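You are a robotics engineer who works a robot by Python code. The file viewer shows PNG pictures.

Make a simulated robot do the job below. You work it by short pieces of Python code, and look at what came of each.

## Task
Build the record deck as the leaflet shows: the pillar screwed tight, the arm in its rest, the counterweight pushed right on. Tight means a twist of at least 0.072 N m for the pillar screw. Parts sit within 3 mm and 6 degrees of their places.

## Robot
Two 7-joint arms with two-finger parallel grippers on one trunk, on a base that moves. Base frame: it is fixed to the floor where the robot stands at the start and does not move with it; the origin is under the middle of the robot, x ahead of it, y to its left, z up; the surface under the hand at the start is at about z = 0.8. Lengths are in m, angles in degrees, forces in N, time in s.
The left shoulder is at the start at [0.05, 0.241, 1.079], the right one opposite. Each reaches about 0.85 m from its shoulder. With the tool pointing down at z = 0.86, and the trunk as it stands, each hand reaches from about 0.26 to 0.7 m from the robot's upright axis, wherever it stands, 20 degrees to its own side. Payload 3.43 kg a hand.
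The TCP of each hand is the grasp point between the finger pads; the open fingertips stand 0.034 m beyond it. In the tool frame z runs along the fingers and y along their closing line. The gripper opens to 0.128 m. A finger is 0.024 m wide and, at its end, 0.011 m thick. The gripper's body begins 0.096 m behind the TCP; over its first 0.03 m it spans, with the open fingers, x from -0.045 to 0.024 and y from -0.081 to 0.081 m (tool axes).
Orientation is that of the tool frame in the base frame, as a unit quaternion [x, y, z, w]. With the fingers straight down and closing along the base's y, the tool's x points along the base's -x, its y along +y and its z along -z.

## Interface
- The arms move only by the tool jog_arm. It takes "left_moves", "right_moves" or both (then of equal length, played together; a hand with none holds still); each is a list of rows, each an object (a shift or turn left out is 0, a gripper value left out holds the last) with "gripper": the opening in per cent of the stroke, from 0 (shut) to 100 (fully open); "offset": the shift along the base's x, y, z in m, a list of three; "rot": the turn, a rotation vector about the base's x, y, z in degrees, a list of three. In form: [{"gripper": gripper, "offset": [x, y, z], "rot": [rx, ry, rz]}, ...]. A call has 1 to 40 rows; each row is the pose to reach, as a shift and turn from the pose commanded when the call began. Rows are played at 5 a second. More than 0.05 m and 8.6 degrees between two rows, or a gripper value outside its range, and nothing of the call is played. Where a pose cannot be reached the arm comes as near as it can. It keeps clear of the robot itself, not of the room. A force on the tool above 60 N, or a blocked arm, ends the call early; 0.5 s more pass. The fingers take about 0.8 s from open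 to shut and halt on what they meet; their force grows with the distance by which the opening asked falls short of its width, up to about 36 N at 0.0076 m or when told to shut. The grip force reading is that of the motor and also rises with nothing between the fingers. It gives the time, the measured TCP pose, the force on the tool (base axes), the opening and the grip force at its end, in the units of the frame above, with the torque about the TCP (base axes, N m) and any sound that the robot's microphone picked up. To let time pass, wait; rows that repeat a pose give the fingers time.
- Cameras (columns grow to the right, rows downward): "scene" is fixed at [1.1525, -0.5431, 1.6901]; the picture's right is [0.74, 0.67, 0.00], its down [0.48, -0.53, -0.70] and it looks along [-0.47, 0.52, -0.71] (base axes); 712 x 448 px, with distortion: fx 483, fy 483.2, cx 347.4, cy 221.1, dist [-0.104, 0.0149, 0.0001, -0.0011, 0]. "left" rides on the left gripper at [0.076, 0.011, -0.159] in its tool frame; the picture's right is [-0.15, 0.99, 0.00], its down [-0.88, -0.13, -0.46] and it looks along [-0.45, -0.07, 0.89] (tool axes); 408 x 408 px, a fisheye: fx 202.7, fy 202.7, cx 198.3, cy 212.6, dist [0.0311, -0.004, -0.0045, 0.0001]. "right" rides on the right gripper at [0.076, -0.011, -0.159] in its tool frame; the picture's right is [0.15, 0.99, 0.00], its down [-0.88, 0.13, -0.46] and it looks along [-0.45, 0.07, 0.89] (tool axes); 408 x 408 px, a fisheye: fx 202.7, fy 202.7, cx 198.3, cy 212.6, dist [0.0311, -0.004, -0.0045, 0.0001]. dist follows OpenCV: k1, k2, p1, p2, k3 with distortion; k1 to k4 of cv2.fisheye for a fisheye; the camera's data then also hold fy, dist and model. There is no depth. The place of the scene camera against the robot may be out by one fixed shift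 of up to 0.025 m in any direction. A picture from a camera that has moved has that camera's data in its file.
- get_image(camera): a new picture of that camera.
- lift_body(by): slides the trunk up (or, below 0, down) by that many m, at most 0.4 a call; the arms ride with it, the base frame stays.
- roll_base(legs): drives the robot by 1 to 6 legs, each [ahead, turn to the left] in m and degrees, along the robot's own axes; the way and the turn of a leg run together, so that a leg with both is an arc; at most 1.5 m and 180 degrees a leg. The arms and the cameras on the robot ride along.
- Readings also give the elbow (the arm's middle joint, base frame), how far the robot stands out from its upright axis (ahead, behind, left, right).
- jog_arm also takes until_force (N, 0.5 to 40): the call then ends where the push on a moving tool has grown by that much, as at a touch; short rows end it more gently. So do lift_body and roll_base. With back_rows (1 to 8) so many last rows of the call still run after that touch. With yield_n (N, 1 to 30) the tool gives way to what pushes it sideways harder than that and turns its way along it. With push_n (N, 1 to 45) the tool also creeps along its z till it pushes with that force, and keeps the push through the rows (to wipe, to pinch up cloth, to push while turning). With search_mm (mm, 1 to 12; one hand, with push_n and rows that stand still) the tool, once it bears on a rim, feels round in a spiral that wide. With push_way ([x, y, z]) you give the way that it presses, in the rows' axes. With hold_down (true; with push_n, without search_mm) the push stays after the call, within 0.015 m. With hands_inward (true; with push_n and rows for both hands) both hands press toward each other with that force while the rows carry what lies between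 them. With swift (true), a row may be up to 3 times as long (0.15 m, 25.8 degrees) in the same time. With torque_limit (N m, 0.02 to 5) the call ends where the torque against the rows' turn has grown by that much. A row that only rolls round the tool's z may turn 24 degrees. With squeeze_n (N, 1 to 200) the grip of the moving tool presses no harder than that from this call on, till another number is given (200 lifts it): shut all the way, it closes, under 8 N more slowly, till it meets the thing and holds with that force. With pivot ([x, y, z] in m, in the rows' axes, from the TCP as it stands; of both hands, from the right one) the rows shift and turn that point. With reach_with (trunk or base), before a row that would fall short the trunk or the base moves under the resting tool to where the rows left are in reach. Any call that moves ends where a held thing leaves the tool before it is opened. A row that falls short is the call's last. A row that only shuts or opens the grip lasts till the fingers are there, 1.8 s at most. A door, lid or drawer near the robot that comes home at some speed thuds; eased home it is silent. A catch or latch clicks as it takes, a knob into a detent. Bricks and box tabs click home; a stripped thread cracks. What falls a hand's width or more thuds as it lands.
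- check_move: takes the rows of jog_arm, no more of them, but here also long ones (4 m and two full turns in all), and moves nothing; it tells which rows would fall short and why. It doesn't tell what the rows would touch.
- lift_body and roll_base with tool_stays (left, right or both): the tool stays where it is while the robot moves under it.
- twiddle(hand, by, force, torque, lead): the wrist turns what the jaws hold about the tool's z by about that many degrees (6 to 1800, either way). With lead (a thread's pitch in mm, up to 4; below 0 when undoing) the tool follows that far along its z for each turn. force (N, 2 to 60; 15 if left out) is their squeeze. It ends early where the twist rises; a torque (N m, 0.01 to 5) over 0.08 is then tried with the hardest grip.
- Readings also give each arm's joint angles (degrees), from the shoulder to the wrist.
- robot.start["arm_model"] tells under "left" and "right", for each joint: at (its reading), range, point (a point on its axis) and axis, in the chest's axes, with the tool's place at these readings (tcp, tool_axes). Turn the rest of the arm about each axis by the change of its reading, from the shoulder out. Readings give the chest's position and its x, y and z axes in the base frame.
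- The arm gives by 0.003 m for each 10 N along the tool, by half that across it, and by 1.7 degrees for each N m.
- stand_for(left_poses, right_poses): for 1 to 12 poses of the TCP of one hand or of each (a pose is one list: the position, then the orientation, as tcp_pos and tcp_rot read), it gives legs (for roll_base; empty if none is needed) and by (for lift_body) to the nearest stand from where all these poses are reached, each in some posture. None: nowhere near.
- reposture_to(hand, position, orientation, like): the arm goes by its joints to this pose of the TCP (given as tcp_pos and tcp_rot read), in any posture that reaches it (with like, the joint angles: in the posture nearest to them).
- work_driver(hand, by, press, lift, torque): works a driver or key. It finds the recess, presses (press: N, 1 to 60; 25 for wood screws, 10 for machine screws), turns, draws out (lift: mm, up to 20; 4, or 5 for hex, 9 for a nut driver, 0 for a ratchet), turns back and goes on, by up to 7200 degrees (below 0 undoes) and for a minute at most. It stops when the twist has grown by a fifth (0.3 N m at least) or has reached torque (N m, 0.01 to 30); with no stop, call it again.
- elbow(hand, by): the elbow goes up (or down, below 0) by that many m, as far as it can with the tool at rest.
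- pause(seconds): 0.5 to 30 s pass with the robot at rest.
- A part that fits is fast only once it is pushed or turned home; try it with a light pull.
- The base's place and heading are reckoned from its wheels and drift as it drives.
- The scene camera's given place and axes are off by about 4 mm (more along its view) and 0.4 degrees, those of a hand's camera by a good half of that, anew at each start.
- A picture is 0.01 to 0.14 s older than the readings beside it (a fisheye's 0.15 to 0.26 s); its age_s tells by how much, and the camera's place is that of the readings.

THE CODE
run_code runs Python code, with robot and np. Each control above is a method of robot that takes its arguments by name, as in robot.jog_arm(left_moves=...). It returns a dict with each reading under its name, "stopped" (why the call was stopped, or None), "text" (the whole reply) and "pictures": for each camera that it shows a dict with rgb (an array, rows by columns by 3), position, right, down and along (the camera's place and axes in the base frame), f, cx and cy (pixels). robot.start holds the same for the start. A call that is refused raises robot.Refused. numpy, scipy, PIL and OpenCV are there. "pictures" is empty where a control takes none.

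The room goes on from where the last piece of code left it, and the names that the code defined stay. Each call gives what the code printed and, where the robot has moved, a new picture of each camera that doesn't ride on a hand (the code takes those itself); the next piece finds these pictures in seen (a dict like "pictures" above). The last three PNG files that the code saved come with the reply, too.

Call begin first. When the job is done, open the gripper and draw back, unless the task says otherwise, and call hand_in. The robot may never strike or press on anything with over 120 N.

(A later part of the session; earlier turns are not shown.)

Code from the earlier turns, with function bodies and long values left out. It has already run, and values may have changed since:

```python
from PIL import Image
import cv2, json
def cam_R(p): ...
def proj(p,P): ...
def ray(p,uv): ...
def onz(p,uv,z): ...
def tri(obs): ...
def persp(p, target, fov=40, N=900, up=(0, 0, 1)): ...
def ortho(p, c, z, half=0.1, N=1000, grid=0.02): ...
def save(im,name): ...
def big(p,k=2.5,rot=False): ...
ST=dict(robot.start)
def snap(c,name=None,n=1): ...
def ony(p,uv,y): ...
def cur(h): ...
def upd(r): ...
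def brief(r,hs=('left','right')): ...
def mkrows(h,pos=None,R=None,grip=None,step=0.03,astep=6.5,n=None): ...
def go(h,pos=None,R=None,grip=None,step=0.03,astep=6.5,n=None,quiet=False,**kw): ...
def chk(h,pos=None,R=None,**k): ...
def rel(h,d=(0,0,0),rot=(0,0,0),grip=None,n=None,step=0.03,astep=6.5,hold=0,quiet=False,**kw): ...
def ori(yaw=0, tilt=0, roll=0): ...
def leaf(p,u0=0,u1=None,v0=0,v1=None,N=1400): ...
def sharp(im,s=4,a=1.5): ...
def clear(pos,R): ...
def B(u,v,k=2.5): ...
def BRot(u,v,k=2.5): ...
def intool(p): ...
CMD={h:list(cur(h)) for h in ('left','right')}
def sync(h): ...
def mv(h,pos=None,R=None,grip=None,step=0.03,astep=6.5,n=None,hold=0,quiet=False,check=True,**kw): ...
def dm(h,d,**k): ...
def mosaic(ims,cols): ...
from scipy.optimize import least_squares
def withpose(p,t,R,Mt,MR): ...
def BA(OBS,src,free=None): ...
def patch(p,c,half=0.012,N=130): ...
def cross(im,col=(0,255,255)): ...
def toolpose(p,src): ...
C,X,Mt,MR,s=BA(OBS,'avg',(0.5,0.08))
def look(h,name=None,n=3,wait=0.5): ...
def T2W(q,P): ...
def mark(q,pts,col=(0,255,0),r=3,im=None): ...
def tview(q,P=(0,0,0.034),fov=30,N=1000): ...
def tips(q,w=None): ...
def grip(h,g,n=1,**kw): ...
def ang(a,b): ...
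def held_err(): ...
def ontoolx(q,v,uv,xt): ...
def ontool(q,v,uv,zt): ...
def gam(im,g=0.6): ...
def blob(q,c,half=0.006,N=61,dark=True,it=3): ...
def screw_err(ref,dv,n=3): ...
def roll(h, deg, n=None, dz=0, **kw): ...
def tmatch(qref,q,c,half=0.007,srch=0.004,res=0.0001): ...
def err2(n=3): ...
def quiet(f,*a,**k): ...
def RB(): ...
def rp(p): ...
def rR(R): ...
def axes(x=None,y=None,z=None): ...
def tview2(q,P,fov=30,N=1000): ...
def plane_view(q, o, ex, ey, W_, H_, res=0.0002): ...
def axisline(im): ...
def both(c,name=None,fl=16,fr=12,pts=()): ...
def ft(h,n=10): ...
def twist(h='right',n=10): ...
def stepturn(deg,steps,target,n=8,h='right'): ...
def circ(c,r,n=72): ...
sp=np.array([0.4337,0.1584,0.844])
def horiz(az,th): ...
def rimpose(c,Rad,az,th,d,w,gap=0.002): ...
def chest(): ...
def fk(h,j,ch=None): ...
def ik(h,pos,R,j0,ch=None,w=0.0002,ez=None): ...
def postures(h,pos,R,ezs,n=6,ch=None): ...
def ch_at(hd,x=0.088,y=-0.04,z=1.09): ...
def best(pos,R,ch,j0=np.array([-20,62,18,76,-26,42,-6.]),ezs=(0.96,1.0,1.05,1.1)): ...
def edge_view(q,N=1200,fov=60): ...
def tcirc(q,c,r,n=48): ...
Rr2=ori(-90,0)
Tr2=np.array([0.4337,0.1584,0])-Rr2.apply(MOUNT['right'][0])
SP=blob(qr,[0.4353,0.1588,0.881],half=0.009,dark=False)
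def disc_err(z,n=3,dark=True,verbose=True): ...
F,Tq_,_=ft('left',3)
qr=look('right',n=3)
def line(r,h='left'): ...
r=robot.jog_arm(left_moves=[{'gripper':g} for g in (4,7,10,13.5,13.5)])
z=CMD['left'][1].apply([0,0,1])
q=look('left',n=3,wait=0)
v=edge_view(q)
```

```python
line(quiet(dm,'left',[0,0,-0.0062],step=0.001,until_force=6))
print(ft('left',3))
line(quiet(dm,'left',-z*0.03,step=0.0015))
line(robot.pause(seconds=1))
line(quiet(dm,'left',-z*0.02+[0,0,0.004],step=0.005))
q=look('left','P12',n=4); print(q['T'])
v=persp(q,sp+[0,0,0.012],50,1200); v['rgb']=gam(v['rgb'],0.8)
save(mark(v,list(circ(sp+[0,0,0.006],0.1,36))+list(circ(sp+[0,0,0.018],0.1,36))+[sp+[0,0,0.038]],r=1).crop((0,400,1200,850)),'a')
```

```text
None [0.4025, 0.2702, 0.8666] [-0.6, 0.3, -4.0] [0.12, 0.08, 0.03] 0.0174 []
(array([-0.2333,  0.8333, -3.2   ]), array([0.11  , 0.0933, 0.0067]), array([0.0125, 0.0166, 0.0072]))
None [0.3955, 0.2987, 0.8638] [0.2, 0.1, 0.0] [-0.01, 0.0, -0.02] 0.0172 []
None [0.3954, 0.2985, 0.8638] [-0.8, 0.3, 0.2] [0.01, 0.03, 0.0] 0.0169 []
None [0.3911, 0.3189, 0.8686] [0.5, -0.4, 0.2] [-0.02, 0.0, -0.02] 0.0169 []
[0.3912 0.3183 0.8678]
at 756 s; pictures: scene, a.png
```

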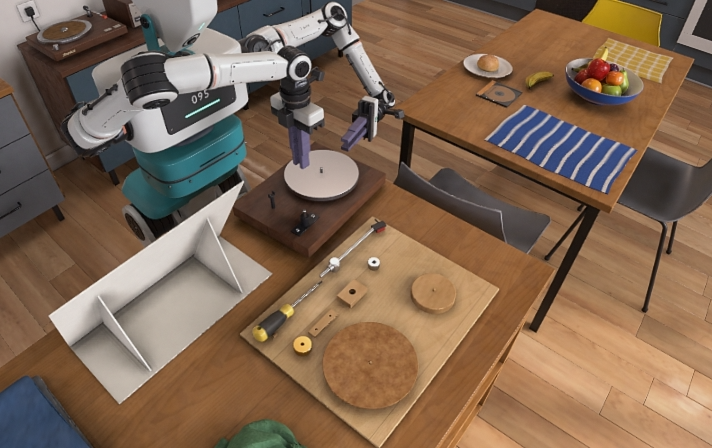

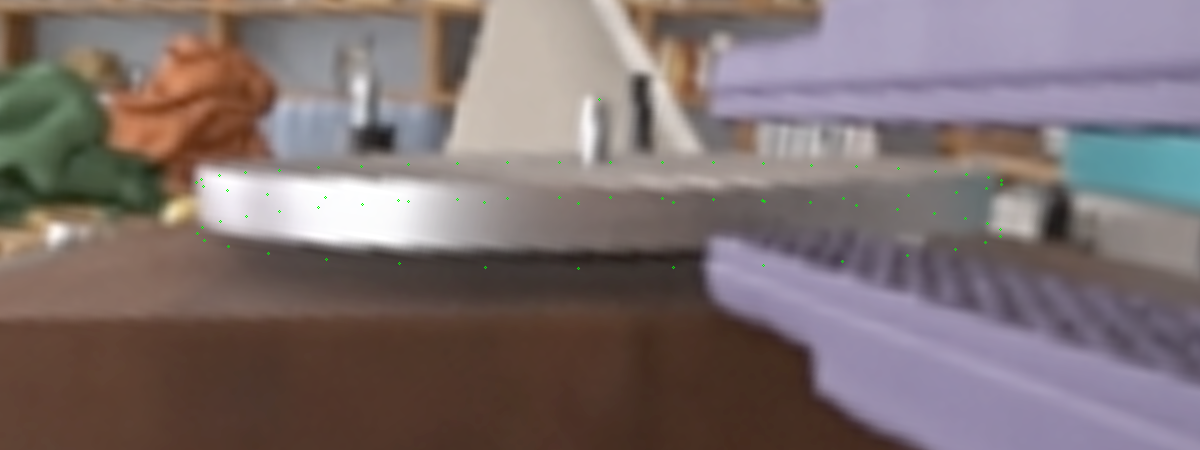

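```python
ims=[]
for k,zs in (('P11l',(0.844,0.850,0.852)),):
    qq=C[k]; v=persp(qq,sp+[0,0,0.006],24,1200); v['rgb']=gam(v['rgb'],0.6); im=Image.fromarray(v['rgb'])
    for zz,col in zip(zs,((255,0,0),(0,255,0),(0,200,255))): im=mark(v,list(circ([sp[0],sp[1],zz],0.04,48)),col,1,im)
    ims.append(im.crop((0,400,1200,800)))
qq=C['P12']; v=persp(qq,sp+[0,0,0.012],44,1200); v['rgb']=gam(v['rgb'],0.6); im=Image.fromarray(v['rgb'])
for zz,col in zip((0.852,0.864),((0,200,255),(0,255,0))): im=mark(v,list(circ([sp[0],sp[1],zz],0.1,48)),col,1,im)
im=mark(v,[[x,0.2766+(x-0.42)*0.123,0.844] for x in np.arange(0.40,0.55,0.01)],(255,0,0),1,im)
ims.append(im.crop((0,400,1200,800))); save(mosaic(ims,1),'a')
```

```text
at 756 s; pictures: a.png
```

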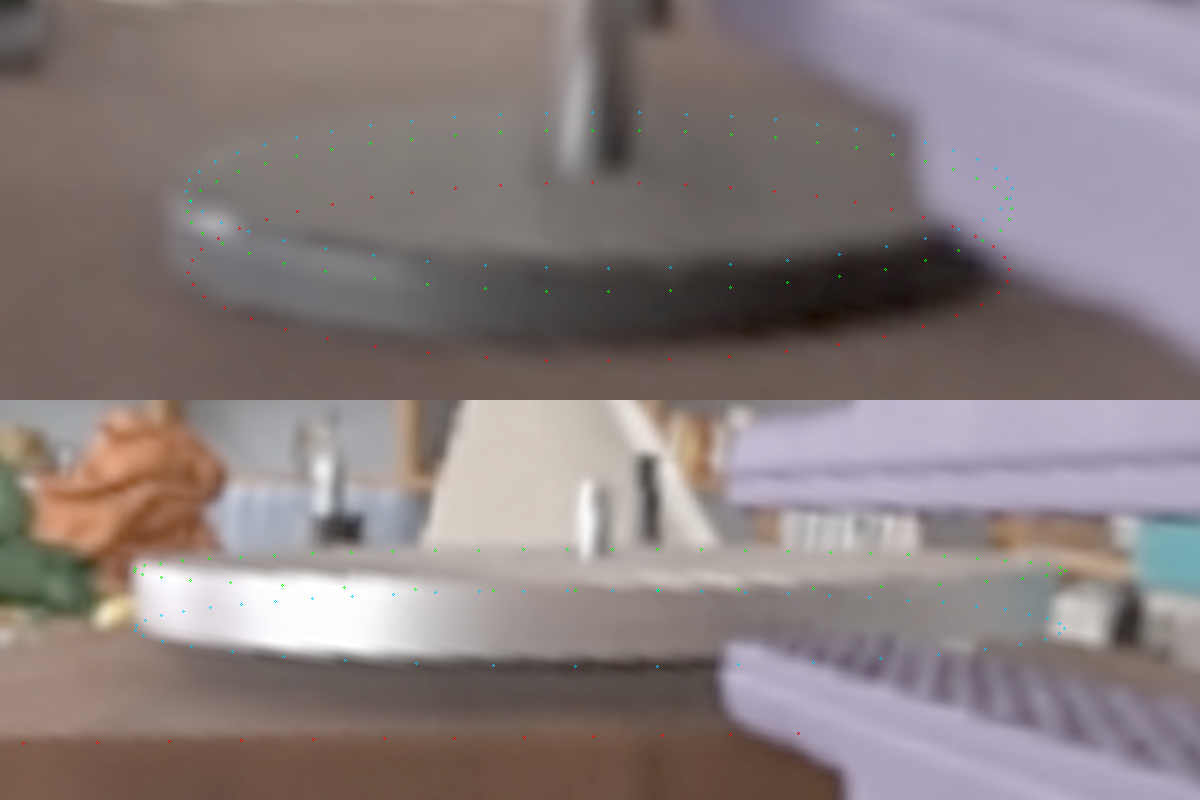

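```python
dm('right',[0,0,0.06],quiet=True)
mv('left',[0.40,0.31,0.96],horiz(-75,5),quiet=True)
mv('left',[0.66,0.22,0.97],horiz(-68,12),quiet=True,grip=47)
r=robot.roll_base(legs=[[0,-16]]); upd(r); sync('left'); sync('right'); brief(r); print(r['robot x, y, heading'],r['left_elbow'],r['right_elbow'])
MC=np.array([0.879,-0.160,0.828])+np.array([0.0005,-0.0005,0])
Tp,Rp=rimpose(MC,0.093,-65,12,-0.02,0.06,gap=0.0025); print(Tp)
mv('left',Tp+[0,0,0.07],Rp)
mv('left',Tp+[0,0,0.012],Rp,step=0.01,until_force=3)
q=look('left','M1',n=4); print(q['T'])
v=persp(q,MC+[-0.03,0.04,0],56,1200); v['rgb']=gam(v['rgb'],0.7)
save(mark(v,list(circ(MC,0.093,48))+list(circ(MC+[0,0,0.003],0.093,48))+tips(q)+[MC+[0,0,0.003]],r=1).crop((0,300,1200,1000)),'a')
```

```text
t=762.4 stopped=None
 left pos [0.7091, 0.0499, 0.9719] rot [0.776, 0.041, 0.031, 0.629] F [-0.5, 0.4, -0.3] T [-0.01, 0.0, 0.03] w 0.0604 gf 0.0
   j [57.0, 60.6, -53.7, 77.3, -32.5, 59.4, 11.0]
 right pos [0.463, -0.0251, 1.0355] rot [0.8, 0.601, 0.0, 0.002] F [0.4, 0.3, 0.0] T [-0.02, 0.05, 0.04] w 0.013 gf 0.1
   j [131.4, -8.3, -102.6, 77.1, -46.0, 84.1, -10.7]
[0.0891, -0.0387, -15.1] [0.4088, 0.3954, 1.0123] [0.3134, -0.2861, 1.2898]
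[ 0.8203 -0.0335  0.8661]
t=763.9 stopped=None
 left pos [0.82, -0.034, 0.9371] rot [0.759, 0.167, 0.136, 0.615] F [0.1, 1.1, 0.0] T [0.01, 0.01, 0.04] w 0.0604 gf 0.1
   j [62.4, 43.4, -60.1, 65.5, -44.1, 35.3, 18.7]
  | left joints allow a turn about the tool's z of: [200.0, -210.0]
   err mm [-0.3 -0.5  1. ] deg [-0.02 -0.07 -0.13] elbow [0.46, 0.321, 0.9912]
t=766.6 stopped=None
 left pos [0.8192, -0.0333, 0.8769] rot [0.759, 0.167, 0.137, 0.615] F [-0.4, -1.3, 0.9] T [0.03, -0.02, 0.0] w 0.0604 gf 0.0
   j [55.5, 39.6, -56.0, 60.0, -41.5, 36.6, 8.6]
  | left joints allow a turn about the tool's z of: [190.0, -210.0]
   err mm [-1.1  0.2 -1.2] deg [ 0.   -0.16 -0.06] elbow [0.4539, 0.3055, 0.9563]
[ 0.8196 -0.0334  0.8775]
at 767 s; pictures: scene, a.png
```

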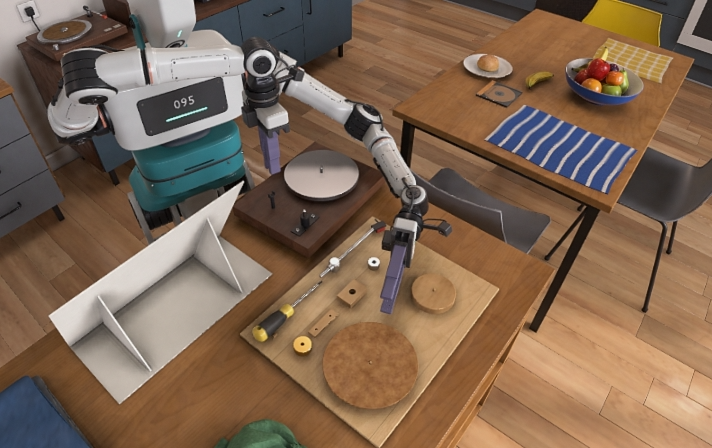

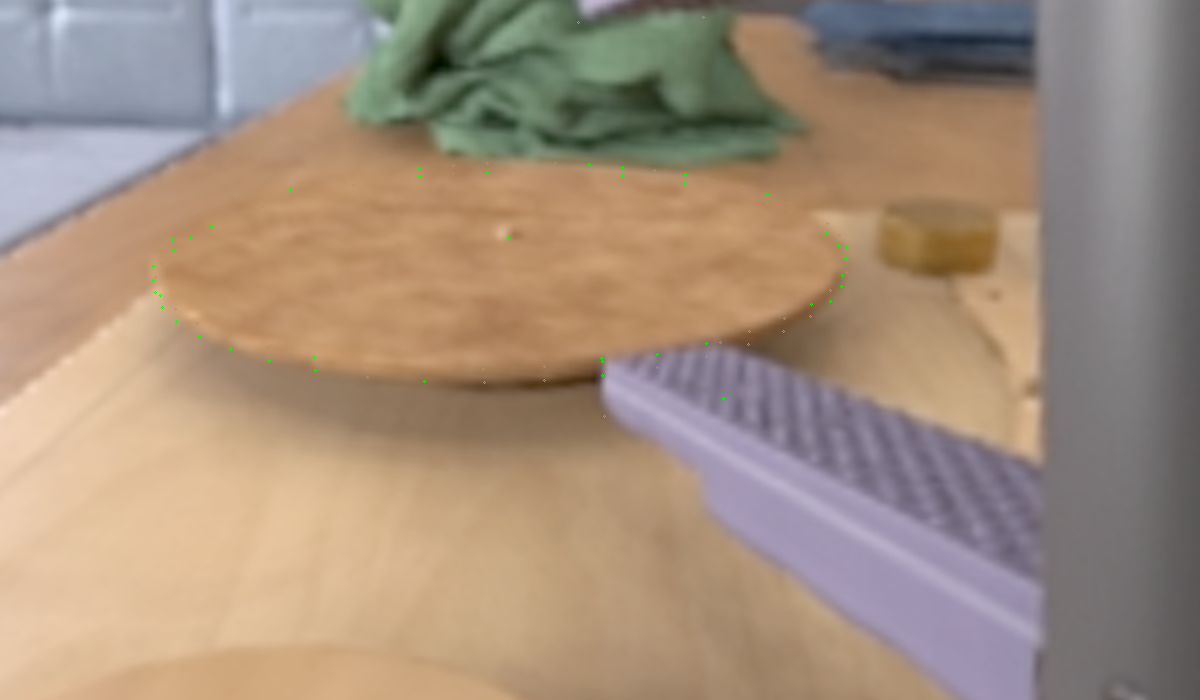

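```python
line(quiet(dm,'left',[0.0006,0,-0.011],step=0.002,until_force=3.5))
z=CMD['left'][1].apply([0,0,1])
line(quiet(dm,'left',z*0.041,step=0.003,until_force=3.5))
q=look('left','M2',n=4); print(q['T'],q['TR'].inv().apply(MC-q['T']))
v=persp(q,MC+[-0.03,0.04,0],64,1200); v['rgb']=gam(v['rgb'],0.7)
save(mark(v,list(circ(MC,0.093,48))+list(circ(MC+[0,0,0.003],0.093,48))+tips(q)+[MC+[0,0,0.003]],r=1).crop((0,300,1200,900)),'a')
```

```text
None [0.8223, -0.0326, 0.867] [0.5, 0.0, 1.1] [-0.01, -0.02, 0.04] 0.0604 []
None [0.8377, -0.0701, 0.8588] [-0.1, -0.1, 0.0] [-0.01, 0.03, 0.02] 0.0604 []
[ 0.8378 -0.07    0.8578] [-0.0004 -0.0085  0.1036]
at 772 s; pictures: scene, a.png
```

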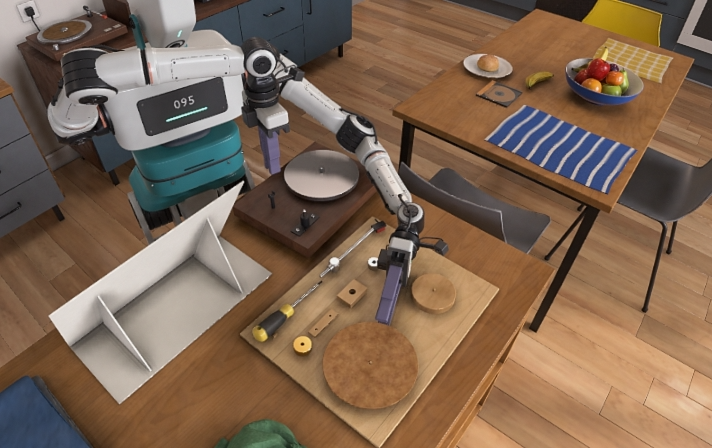

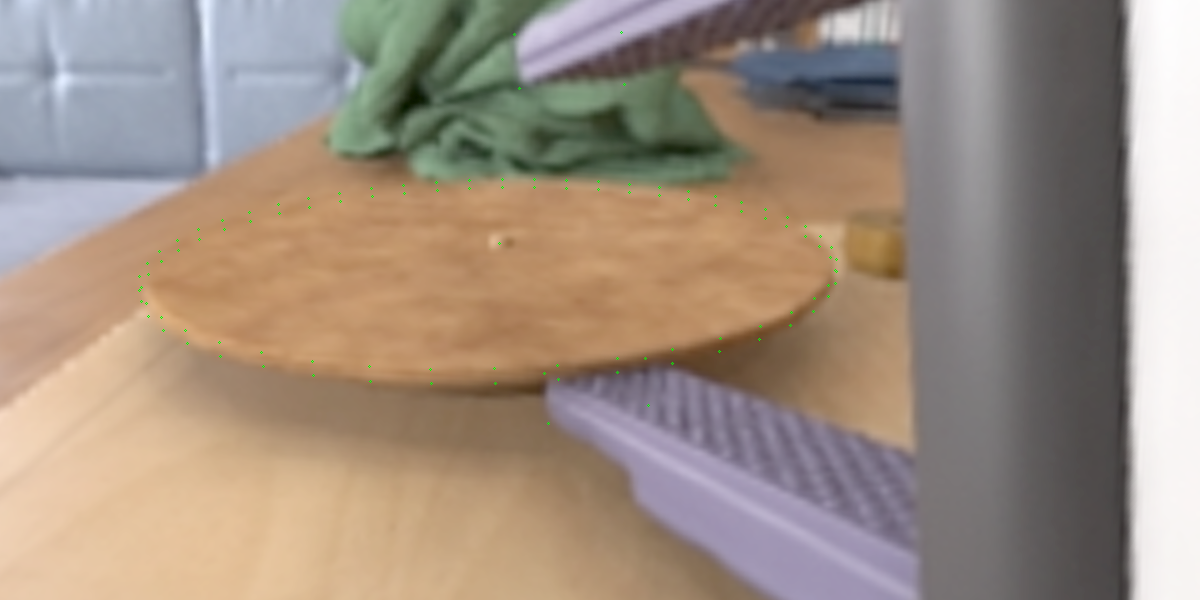

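```python
rows=[{'gripper':g} for g in np.linspace(44,5,14)]
r=robot.jog_arm(left_moves=rows,squeeze_n=20); upd(r); line(r)
q=look('left','M3',n=2); v0=edge_view(q)
line(quiet(dm,'left',[0,0,0.002],grip=0,hold=4))
line(quiet(dm,'left',[0,0,0.025],step=0.004,until_force=5))
q=look('left','M4',n=3); v=edge_view(q); print(ft('left',3))
save(mosaic([Image.fromarray(v0['rgb']).crop((0,400,1200,850)),mark(v,tcirc(q,[0,0.0015,0.105],0.092)+tcirc(q,[0,-0.0015,0.105],0.092),r=1).crop((0,400,1200,850))],1),'a')
```

```text
None [0.8377, -0.0699, 0.8584] [-0.7, 0.1, -0.3] [-0.03, 0.0, -0.01] 0.0095 []
None [0.8372, -0.069, 0.86] [0.1, 0.1, 0.0] [-0.13, -0.07, 0.0] 0.0032 []
None [0.8385, -0.0694, 0.884] [0.6, -0.7, -0.6] [0.03, 0.01, 0.01] 0.0032 []
(array([-0.2   ,  0.1667, -0.3   ]), array([0.02, 0.02, 0.02]), array([0.0082, 0.0047, 0.0189]))
at 782 s; pictures: scene, a.png
```

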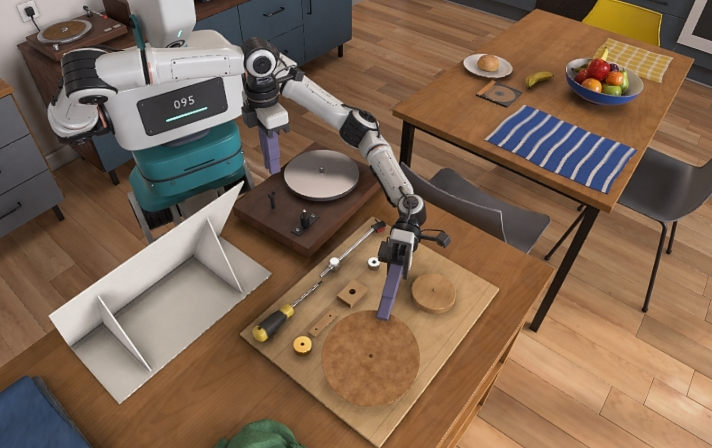

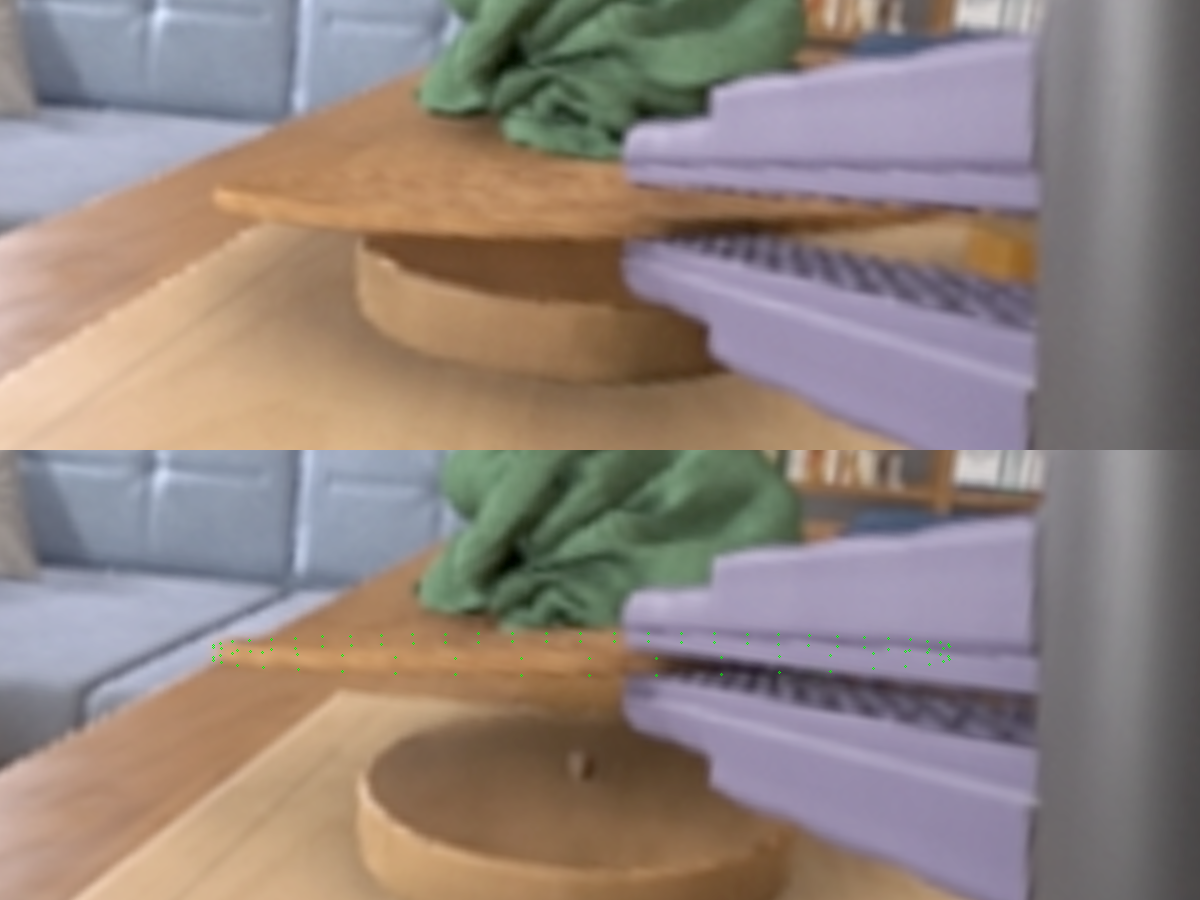

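```python
mv('left',CMD['left'][0]+[-0.01,0.02,0.07],horiz(-68,6),step=0.015,astep=2,quiet=True)
mv('left',[0.71,0.06,0.955],horiz(-84,3),step=0.02,astep=3,quiet=True)
r=robot.roll_base(legs=[[0,16]]); upd(r); sync('left'); sync('right'); brief(r); print(r['robot x, y, heading'],r['left_elbow'],r['right_elbow'])
mv('right',Tr2+[0.001,0,0],Rr2,quiet=True)
qr=look('right','M5r',n=6); print(qr['position']); qrefR=qr
save(mosaic([ortho(qr,SP,0.881,0.02,600,0.005),ortho(qr,SP,0.864,0.13,600,0.02)],2),'a')
```

```text
t=787.0 stopped=None
 left pos [0.6587, 0.2285, 0.9552] rot [0.712, 0.139, 0.134, 0.675] F [0.4, 0.1, -0.4] T [0.04, 0.04, 0.01] w 0.0032 gf 19.5
   j [45.7, 57.2, -43.4, 73.2, -26.8, 62.3, 1.5]
 right pos [0.4437, 0.0796, 1.0358] rot [0.708, 0.706, 0.001, 0.003] F [0.1, -0.5, -1.2] T [0.01, -0.01, -0.02] w 0.013 gf 0.0
   j [131.4, -8.2, -102.6, 77.2, -46.0, 84.0, -10.6]
[0.088, -0.0395, 1.0] [0.2673, 0.4564, 0.9761] [0.3739, -0.2115, 1.2895]
[0.4341 0.1576 1.1339]
at 789 s; pictures: scene, a.png
```

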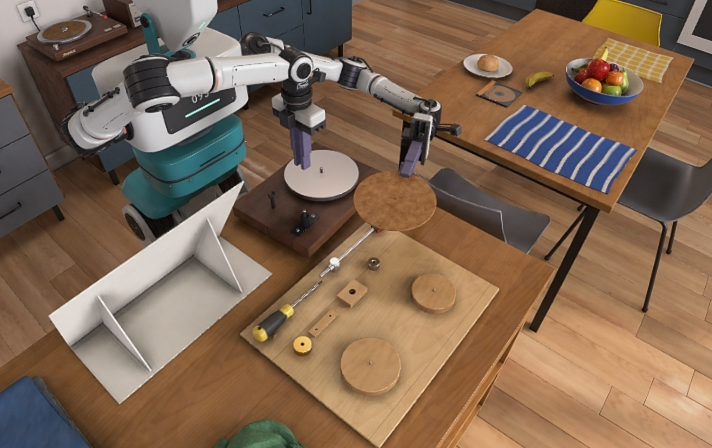

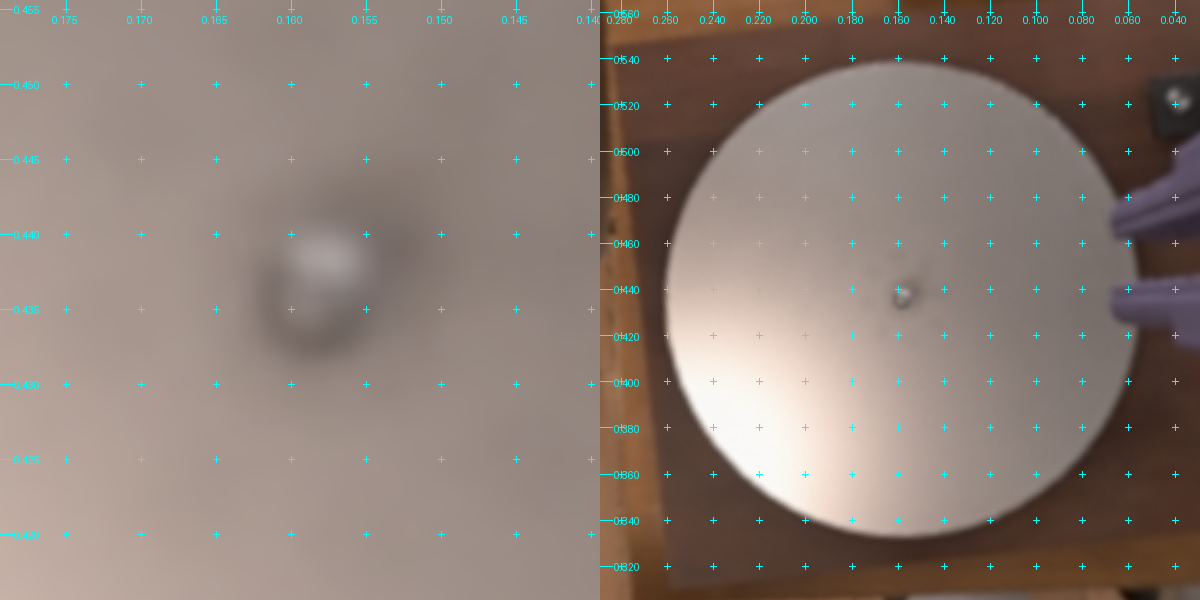

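```python
def circfit(q,c,Rad,span=0.006,sign=0,skip=(),n=120,ch=None):
    c=np.array(c,float)
    for it in range(2):
        an=np.linspace(0,360,n,endpoint=False); an=[a_ for a_ in an if not any(abs((a_-s+180)%360-180)<w for s,w in skip)]
        rs=np.linspace(Rad-span,Rad+span,61); U=np.array([[np.cos(np.radians(a_)),np.sin(np.radians(a_)),0] for a_ in an])
        P=c+U[:,None,:]*rs[None,:,None]; m=proj(q,P).astype(np.float32)
        im=cv2.remap(q['rgb'].astype(np.float32),m[...,0],m[...,1],cv2.INTER_CUBIC)
        g=np.gradient(cv2.GaussianBlur(im,(9,1),2),axis=1)
        g=np.linalg.norm(g,axis=2) if ch is None else g@np.array(ch,float)
        k=g[:,3:-3].argmax(1)+3; rr=rs[k]
        s=least_squares(lambda x:(U[:,:2]@x[:2]+x[2]-rr)/0.0004,[0,0,Rad],loss='cauchy')
        c[:2]+=s.x[:2]; Rad=s.x[2]
    return c,Rad,np.median(np.abs(s.fun))*0.0004
SP,Rd,res=circfit(qr,[0.436,0.158,0.864],0.102,skip=[(-80,16)]); print(SP,Rd,res)
dm('right',[0,0,0.05],quiet=True)
Rq=horiz(-75,3); cT=np.array([0,0,0.105])
mv('left',np.array([0.4345,0.157,0.94])-Rq.apply(cT),Rq,step=0.015,astep=2,quiet=True)
mv('left',np.array([0.4345,0.157,0.891])-Rq.apply(cT),Rq,step=0.008,until_force=4)
dm('right',[0,0,-0.05],quiet=True)
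e,qr=disc_err(0.892,n=5); q=look('left','M6l',n=3,wait=0)
print(circfit(qr,[0.436,0.158,0.892],0.093,skip=[(-80,16),(105,16)]))
save(mosaic([ortho(qr,SP,0.892,0.13,600,0.02),ortho(qr,SP,0.892,0.02,600,0.005)],2),'a')
v=edge_view(q); save(mark(v,tcirc(q,[0,0.0015,0.105],0.092)+[sp+[0,0,0.038]],r=1).crop((0,400,1200,850)),'b')
```

```text
[0.4359 0.1582 0.864 ] 0.10285908200353473 0.0002546408849983389
t=795.6 stopped=None
 left pos [0.4056, 0.259, 0.8968] rot [0.72, 0.095, 0.089, 0.681] F [0.5, -0.6, -0.7] T [0.03, -0.03, 0.0] w 0.0032 gf 19.7
   j [7.0, 99.0, -52.2, 106.2, 13.9, 69.2, -48.1]
  | left joints allow a turn about the tool's z of: [120.0, -260.0]
   err mm [-1.8  0.7  0.3] deg [ 0.17  0.12 -0.03] elbow [0.1367, 0.5086, 1.1234]
err mm [2.6 1.9 0. ] [(array([ 0.2, -0.7]), 0.98), (array([ 0.8, -1.3]), 0.99)] [0.4056, 0.259, 0.897] [0.6, -0.2, -1.2]
(array([0.4333, 0.1572, 0.892 ]), np.float64(0.09589854371403511), np.float64(0.00022163451597301265))
at 797 s; pictures: scene, a.png, b.png
```

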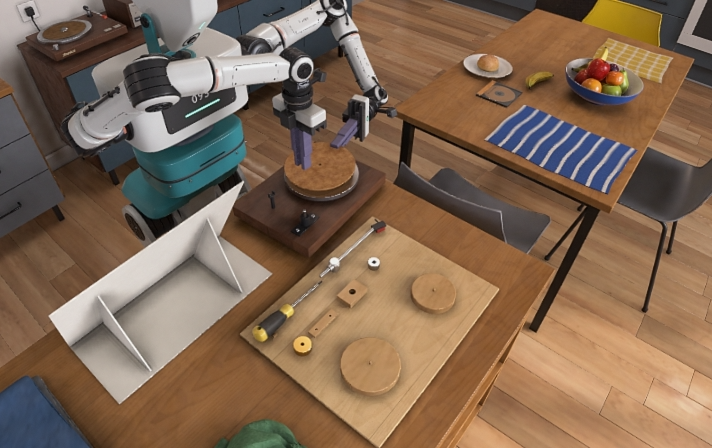

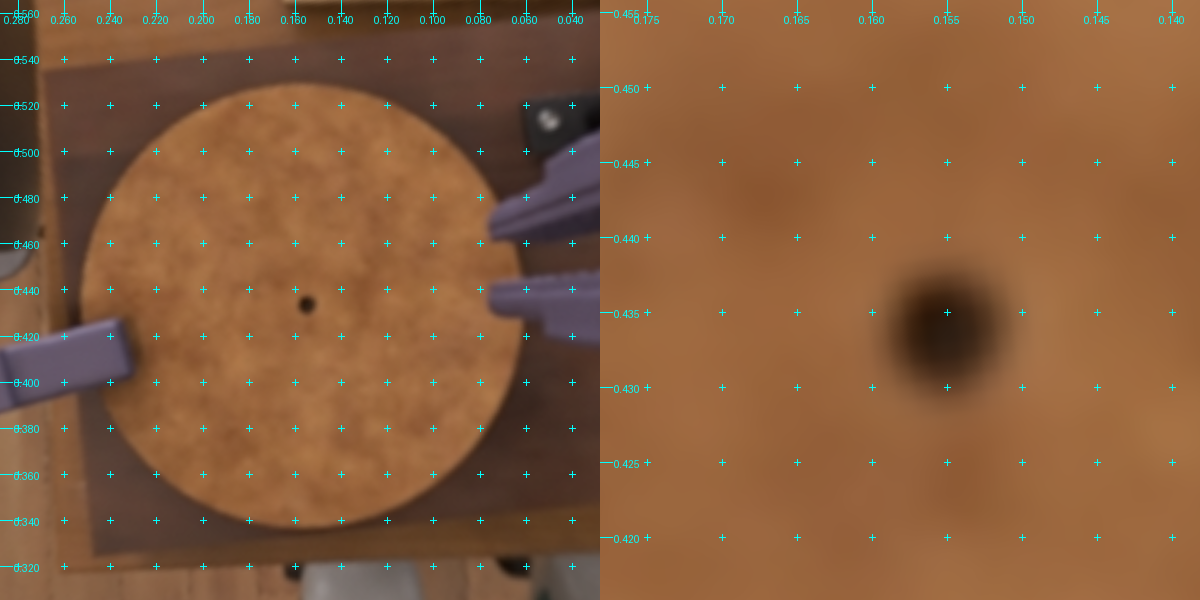

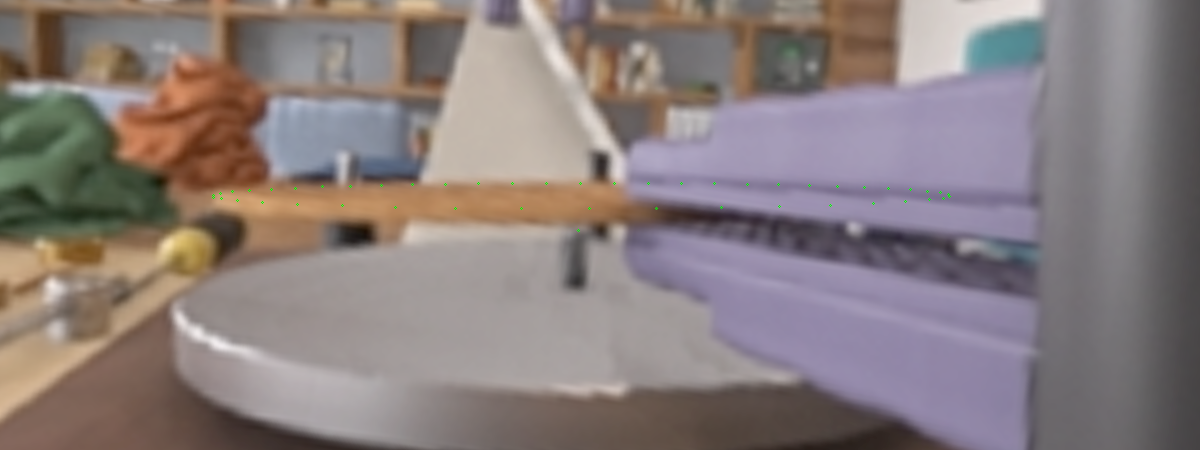

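```python
for i in range(7):
    dm('left',0.8*e+[0,0,-0.0015 if i<2 else 0],quiet=True)
    e,qr=disc_err(0.889)
    if np.linalg.norm(e)<0.0004 and i>0: break
zt=0.8812-ST['left_tcp_pos'][2]
r=dm('left',[0,0,zt],step=0.001,until_force=3)
qr=look('right',n=3); q=look('left',n=3,wait=0); print(q['T'],ST['left_force'],ST['left_torque'])
v=edge_view(q); save(mosaic([Image.fromarray(v['rgb']).crop((0,400,1200,850)),ortho(qr,SP,0.88,0.02,450,0.005)],1),'a')
```

```text
err mm [1.  0.3 0. ] [(array([ 0.4, -0.8]), 0.97), (array([ 0.8, -1.3]), 0.99)] [0.4082, 0.2627, 0.8948] [-0.3, 0.1, -0.9]
err mm [-0.1  0.7  0. ] [(array([ 0.4, -0.7]), 0.99), (array([ 0.7, -1.3]), 0.99)] [0.4092, 0.2604, 0.894] [-1.0, 0.0, -0.6]
err mm [-0.2  0.8  0. ] [(array([ 0.3, -0.7]), 0.98), (array([ 0.8, -1.3]), 0.99)] [0.4092, 0.2604, 0.894] [-0.5, -1.7, -1.4]
err mm [-0.4 -0.9  0. ] [(array([ 0.4, -0.8]), 0.98), (array([ 0.7, -1.3]), 0.99)] [0.4086, 0.2633, 0.8949] [-0.1, 0.0, 0.0]
err mm [-1.1  0.1  0. ] [(array([ 0.3, -0.7]), 0.98), (array([ 0.7, -1.3]), 0.99)] [0.4085, 0.2624, 0.8947] [0.5, -0.9, 0.2]
err mm [ 0.5 -0.1  0. ] [(array([ 0.3, -0.7]), 0.98), (array([ 0.7, -1.3]), 0.99)] [0.4078, 0.2616, 0.8927] [-0.7, 0.1, 0.2]
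err mm [0.6 0.  0. ] [(array([ 0.4, -0.7]), 0.98), (array([ 0.7, -1.3]), 0.99)] [0.4079, 0.2615, 0.8927] [0.3, -0.8, -0.1]
t=806.2 stopped=None
 left pos [0.4076, 0.2625, 0.8836] rot [0.72, 0.095, 0.089, 0.681] F [0.1, 1.0, -0.2] T [0.05, 0.03, -0.03] w 0.0032 gf 19.2
   j [6.6, 96.4, -51.9, 104.0, 12.3, 69.2, -47.7]
  | left joints allow a turn about the tool's z of: [120.0, -260.0]
   err mm [-1.5  2.1  1.6] deg [ 0.17  0.12 -0.03] elbow [0.1385, 0.5141, 1.1097]
[0.4082 0.2619 0.883 ] [-0.3, 0.7, -0.2] [0.02, 0.02, 0.0]
at 807 s; pictures: scene, a.png
```

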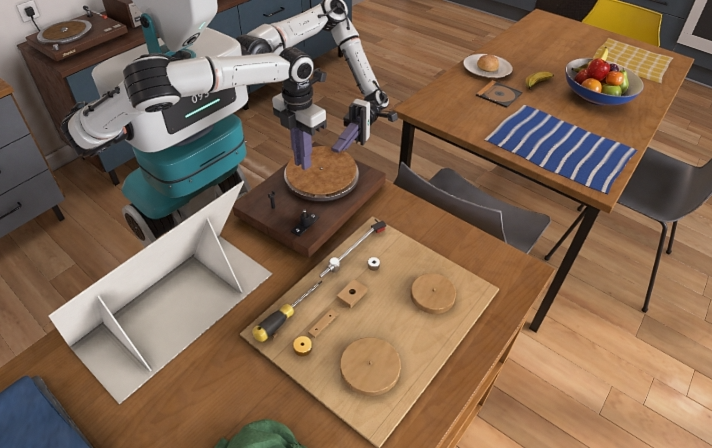

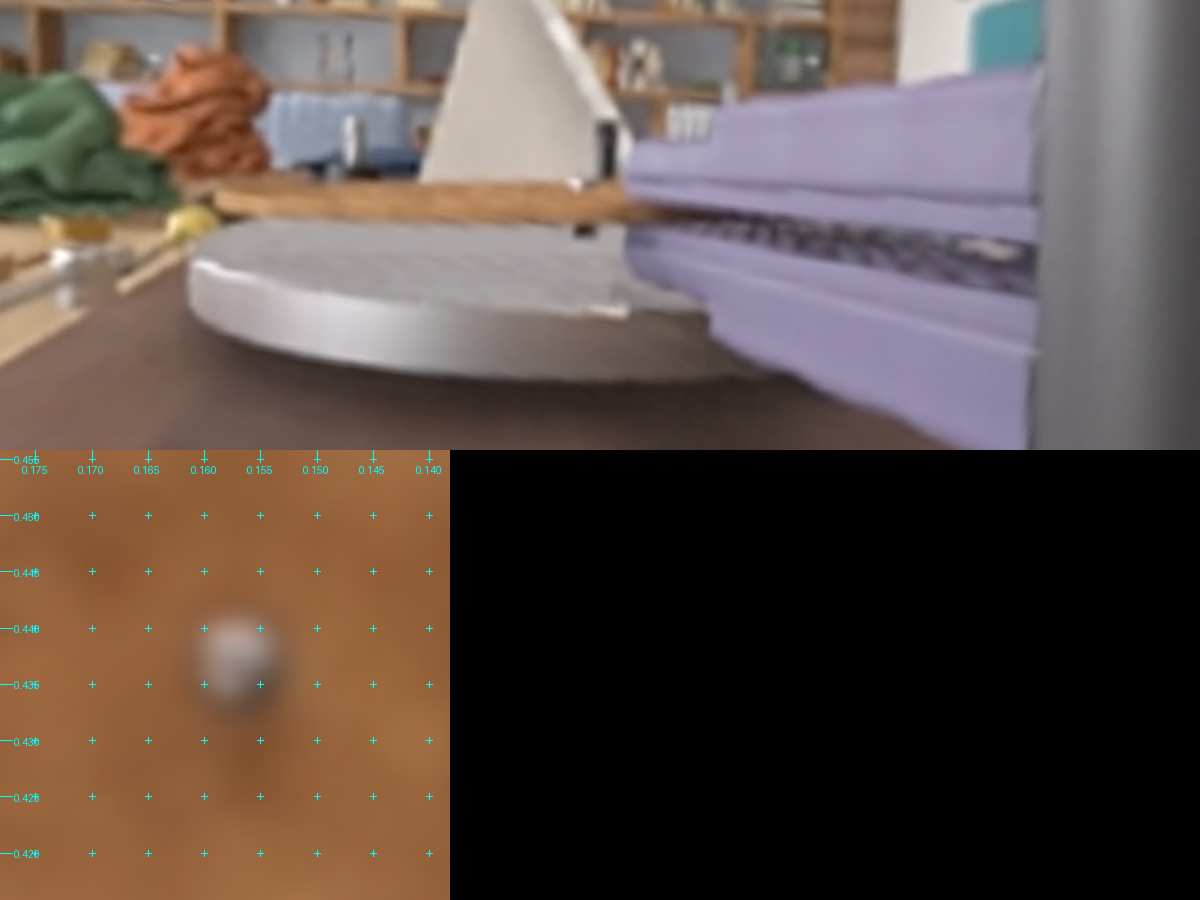

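```python
r=robot.jog_arm(left_moves=[{'gripper':g} for g in (3,6.5,6.5)]); upd(r); line(r)
u=np.array([np.cos(np.radians(-75)),np.sin(np.radians(-75)),0])
line(quiet(dm,'left',-u*0.035,step=0.002,until_force=5))
line(quiet(dm,'left',-u*0.02+[0,0,-0.004],step=0.005))
q=look('left','M7',n=4); qr=look('right','M7r',n=4,wait=0)
v=persp(q,sp+[0,0,0.02],46,1200); v['rgb']=gam(v['rgb'],0.8)
im=mark(v,list(circ([0.4345,0.158,0.867],0.092,36))+[sp+[0,0,0.038]],r=1).crop((0,400,1200,850))
save(mosaic([im,ortho(qr,SP,0.867,0.13,450,0.04)],1),'a')
```

```text
None [0.4075, 0.2624, 0.884] [-0.3, -0.7, 1.7] [-0.07, 0.0, -0.03] 0.0085 []
None [0.3981, 0.2961, 0.8836] [0.1, 1.3, -0.4] [0.0, 0.01, 0.01] 0.0088 []
None [0.3941, 0.3157, 0.8797] [-0.2, -0.8, -0.1] [0.01, -0.02, 0.01] 0.0088 []
at 814 s; pictures: scene, a.png
```

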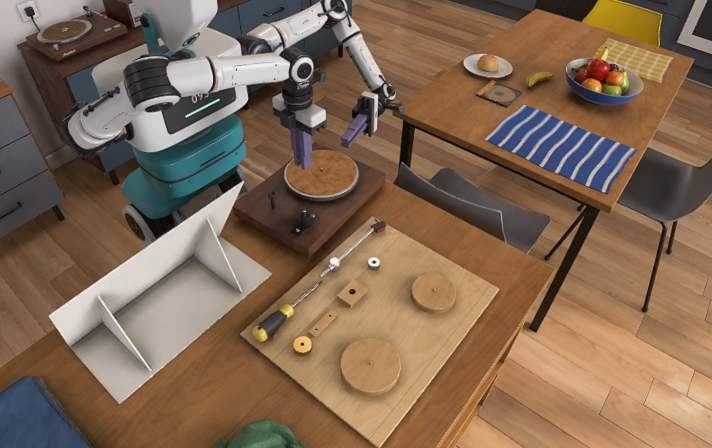

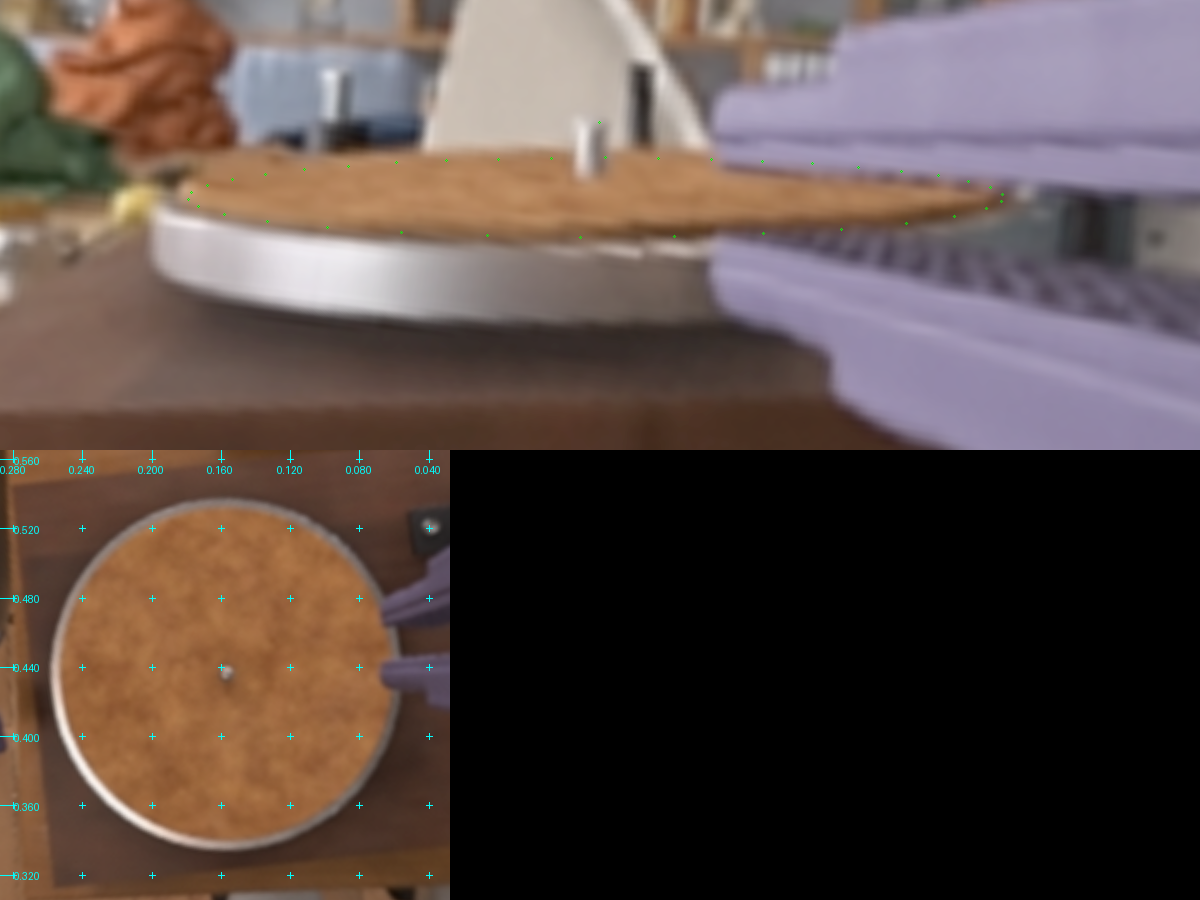

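```python
dm('right',[0,0,0.08],quiet=True)
mv('right',[0.41,-0.05,1.10],ori(-50,0),quiet=True)
mv('right',rp([0.30,-0.27,1.10]),rR(ori(0,0)),quiet=True)
mv('left',CMD['left'][0]+[0,0,0.09],horiz(-75,10),quiet=True)
mv('left',[0.62,0.25,0.99],horiz(-60,30),quiet=True)
mv('left',[0.60,0.30,1.0],ori(25,0),grip=47)
r=robot.roll_base(legs=[[0,-35]]); upd(r); sync('left'); sync('right'); brief(r); print(r['robot x, y, heading'],r['left_elbow'],r['right_elbow'])
for t in (0,5,10): chk('left',[0.751,-0.221,0.9],ori(-25,t)); chk('left',[0.751,-0.221,0.847],ori(-25,t))
```

```text
Traceback (most recent call last):
  File "code100", line 7, in <module>
    mv('left',[0.60,0.30,1.0],ori(25,0),grip=47)
    ~~^^^^^^^^^^^^^^^^^^^^^^^^^^^^^^^^^^^^^^^^^^
  File "code15", line 18, in mv
    if 'every row is in reach' not in t: raise Exception(t)
                                         ^^^^^^^^^^^^^^^^^^
Exception: left hand would fall short: row 17, 18, 19, 20, 21, 22, 23, 24, 25, 26, 27, 28 (row 17: joint 2, 7 at its end (1 is at the shoulder); short by 0.002 m and 3.0 degrees; another posture of the arm reaches the last pose; with reach_with the robot looks for a place from which the rows are in reach)
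at 822 s; pictures: scene
```

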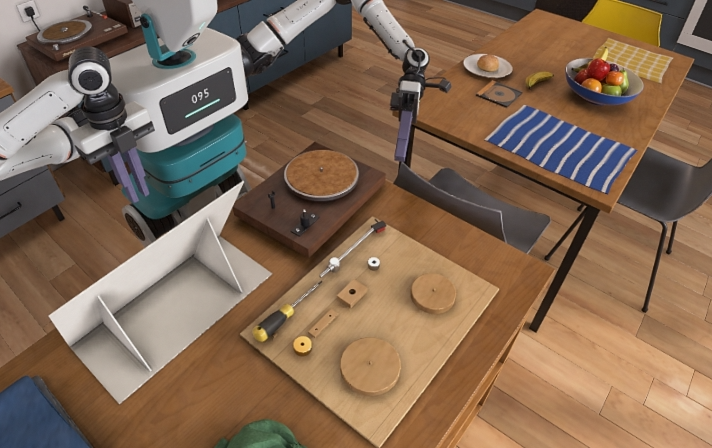

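```python
print(ST['left_joint angles'],ST['left_elbow'])
mv('left',[0.60,0.28,1.02],ori(130,0),grip=47)
mv('left',[0.60,0.28,1.02],ori(25,0))
```

```text
[-32.3, 127.0, 8.2, 93.9, 16.6, 45.3, -10.4] [0.2476, 0.4533, 1.2413]
t=825.4 stopped=None
 left pos [0.5982, 0.2818, 1.0204] rot [0.906, -0.423, -0.001, -0.002] F [-0.7, 0.0, 1.0] T [0.05, -0.02, 0.0] w 0.0606 gf 0.1
   j [-43.8, 142.3, 44.4, 77.8, -53.5, 86.5, -26.7]
  | left joints allow a turn about the tool's z of: [150.0, -200.0]
   err mm [-1.8  1.8  0.4] deg [ 0.26  0.01 -0.05] elbow [0.3158, 0.3819, 1.2645]
t=829.1 stopped=None
 left pos [0.5977, 0.2823, 1.0209] rot [-0.214, 0.977, -0.001, 0.0] F [0.9, -0.2, -0.1] T [-0.01, 0.0, 0.0] w 0.0606 gf 0.0
   j [-51.3, 137.5, 58.4, 77.9, -62.4, 92.8, -128.1]
  | left joints allow a turn about the tool's z of: [40.0, -300.0]
   err mm [-2.3  2.3  0.9] deg [-0.11 -0.02 -0.29] elbow [0.3241, 0.4044, 1.2324]
at 829 s; pictures: scene
```

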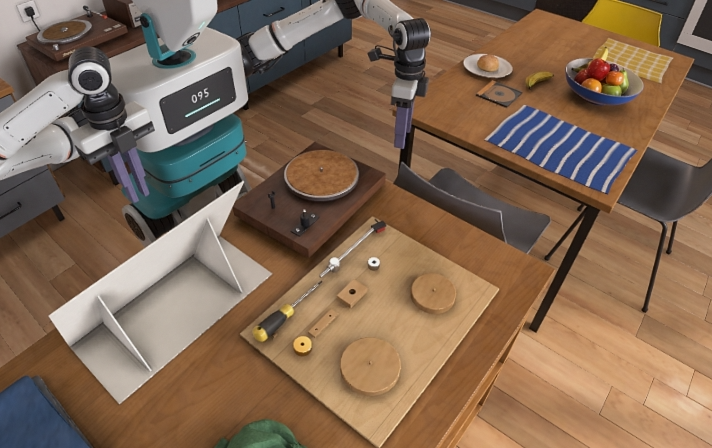

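```python
mv('left',[0.50,0.38,1.08],ori(25,0))
j,e=ik('left',CMD['left'][0],CMD['left'][1],np.array([129,60,-110,100,-62,100,-120.])); print(j.round(),e,fk('left',j)[2][3])
try:
    r=robot.reposture_to(hand='left',position=CMD['left'][0].tolist(),orientation=CMD['left'][1].as_quat().tolist(),like=j.tolist()); upd(r); sync('left'); brief(r,('left',)); print(r['left_elbow'])
except robot.Refused as ex: print('refused',ex)
```

```text
t=830.7 stopped=None
 left pos [0.4966, 0.3822, 1.0805] rot [-0.215, 0.977, -0.002, 0.001] F [0.7, 0.5, -0.8] T [-0.01, 0.07, 0.0] w 0.0606 gf 0.1
   j [-31.6, 118.6, 52.7, 88.9, -65.1, 106.4, -133.8]
  | left joints allow a turn about the tool's z of: [40.0, -320.0]
   err mm [-3.4  2.2  0.5] deg [-0.2  -0.16 -0.18] elbow [0.2242, 0.4674, 1.2245]
[ 136.   64. -110.   88.  -70.  112. -131.] 1.4524380328424975e-08 [0.2404 0.474  1.1971]
t=836.7 stopped=None
 left pos [0.4998, 0.379, 1.0797] rot [-0.216, 0.976, 0.001, 0.001] F [0.3, 0.3, -0.1] T [0.03, 0.01, -0.04] w 0.0606 gf 0.2
   j [135.2, 63.8, -108.8, 88.5, -71.0, 112.6, -130.9]
[0.2426, 0.4756, 1.1972]
at 837 s; pictures: scene
```

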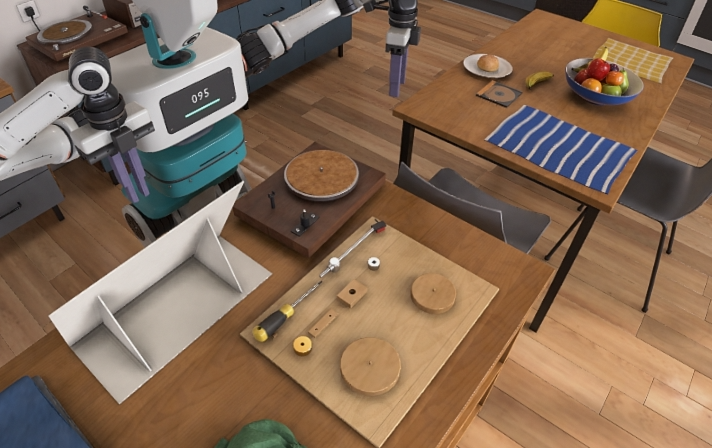

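```python
r=robot.roll_base(legs=[[0,-36]]); upd(r); sync('left'); sync('right'); brief(r); print(r['robot x, y, heading'],r['left_elbow'],r['right_elbow'])
mv('left',[0.73,-0.08,0.96],ori(-20,4),quiet=True)
for t in (0,4,8): chk('left',[0.751,-0.221,0.847],ori(-25,t))
mv('left',[0.751,-0.221,0.88],ori(-25,6))
q=look('left','K1',n=4); print(q['T'])
save(ortho(q,[0.751,-0.221],0.822,0.05,800,0.01),'a')
```

```text
t=839.2 stopped=None
 left pos [0.6678, 0.0586, 1.0798] rot [0.097, 0.995, 0.001, 0.001] F [-0.4, 0.1, -0.9] T [-0.04, -0.01, -0.02] w 0.0606 gf 0.0
   j [135.1, 63.9, -108.7, 88.5, -71.1, 112.6, -131.0]
 right pos [0.1789, -0.4339, 1.1] rot [0.3, 0.954, 0.003, 0.0] F [0.0, 0.9, 0.2] T [-0.03, 0.02, -0.02] w 0.013 gf 0.0
   j [131.9, 62.2, -87.1, 117.3, -51.4, 114.3, -115.7]
[0.085, -0.0416, -34.9] [0.5118, 0.2865, 1.1921] [-0.062, -0.5541, 1.1989]
every row is in reach
every row is in reach
every row is in reach
t=842.8 stopped=None
 left pos [0.7511, -0.2242, 0.8802] rot [0.216, 0.975, -0.012, 0.05] F [0.2, -0.1, 0.7] T [0.01, -0.01, -0.02] w 0.0606 gf 0.1
   j [99.3, 20.4, -108.1, 46.9, -76.8, 80.4, -145.3]
  | left joints allow a turn about the tool's z of: [20.0, -320.0]
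   err mm [ 0.1 -3.2  0.2] deg [-0.05  0.14  0.01] elbow [0.5621, 0.0385, 1.1333]
[ 0.7515 -0.2237  0.8802]
at 843 s; pictures: scene, a.png
```

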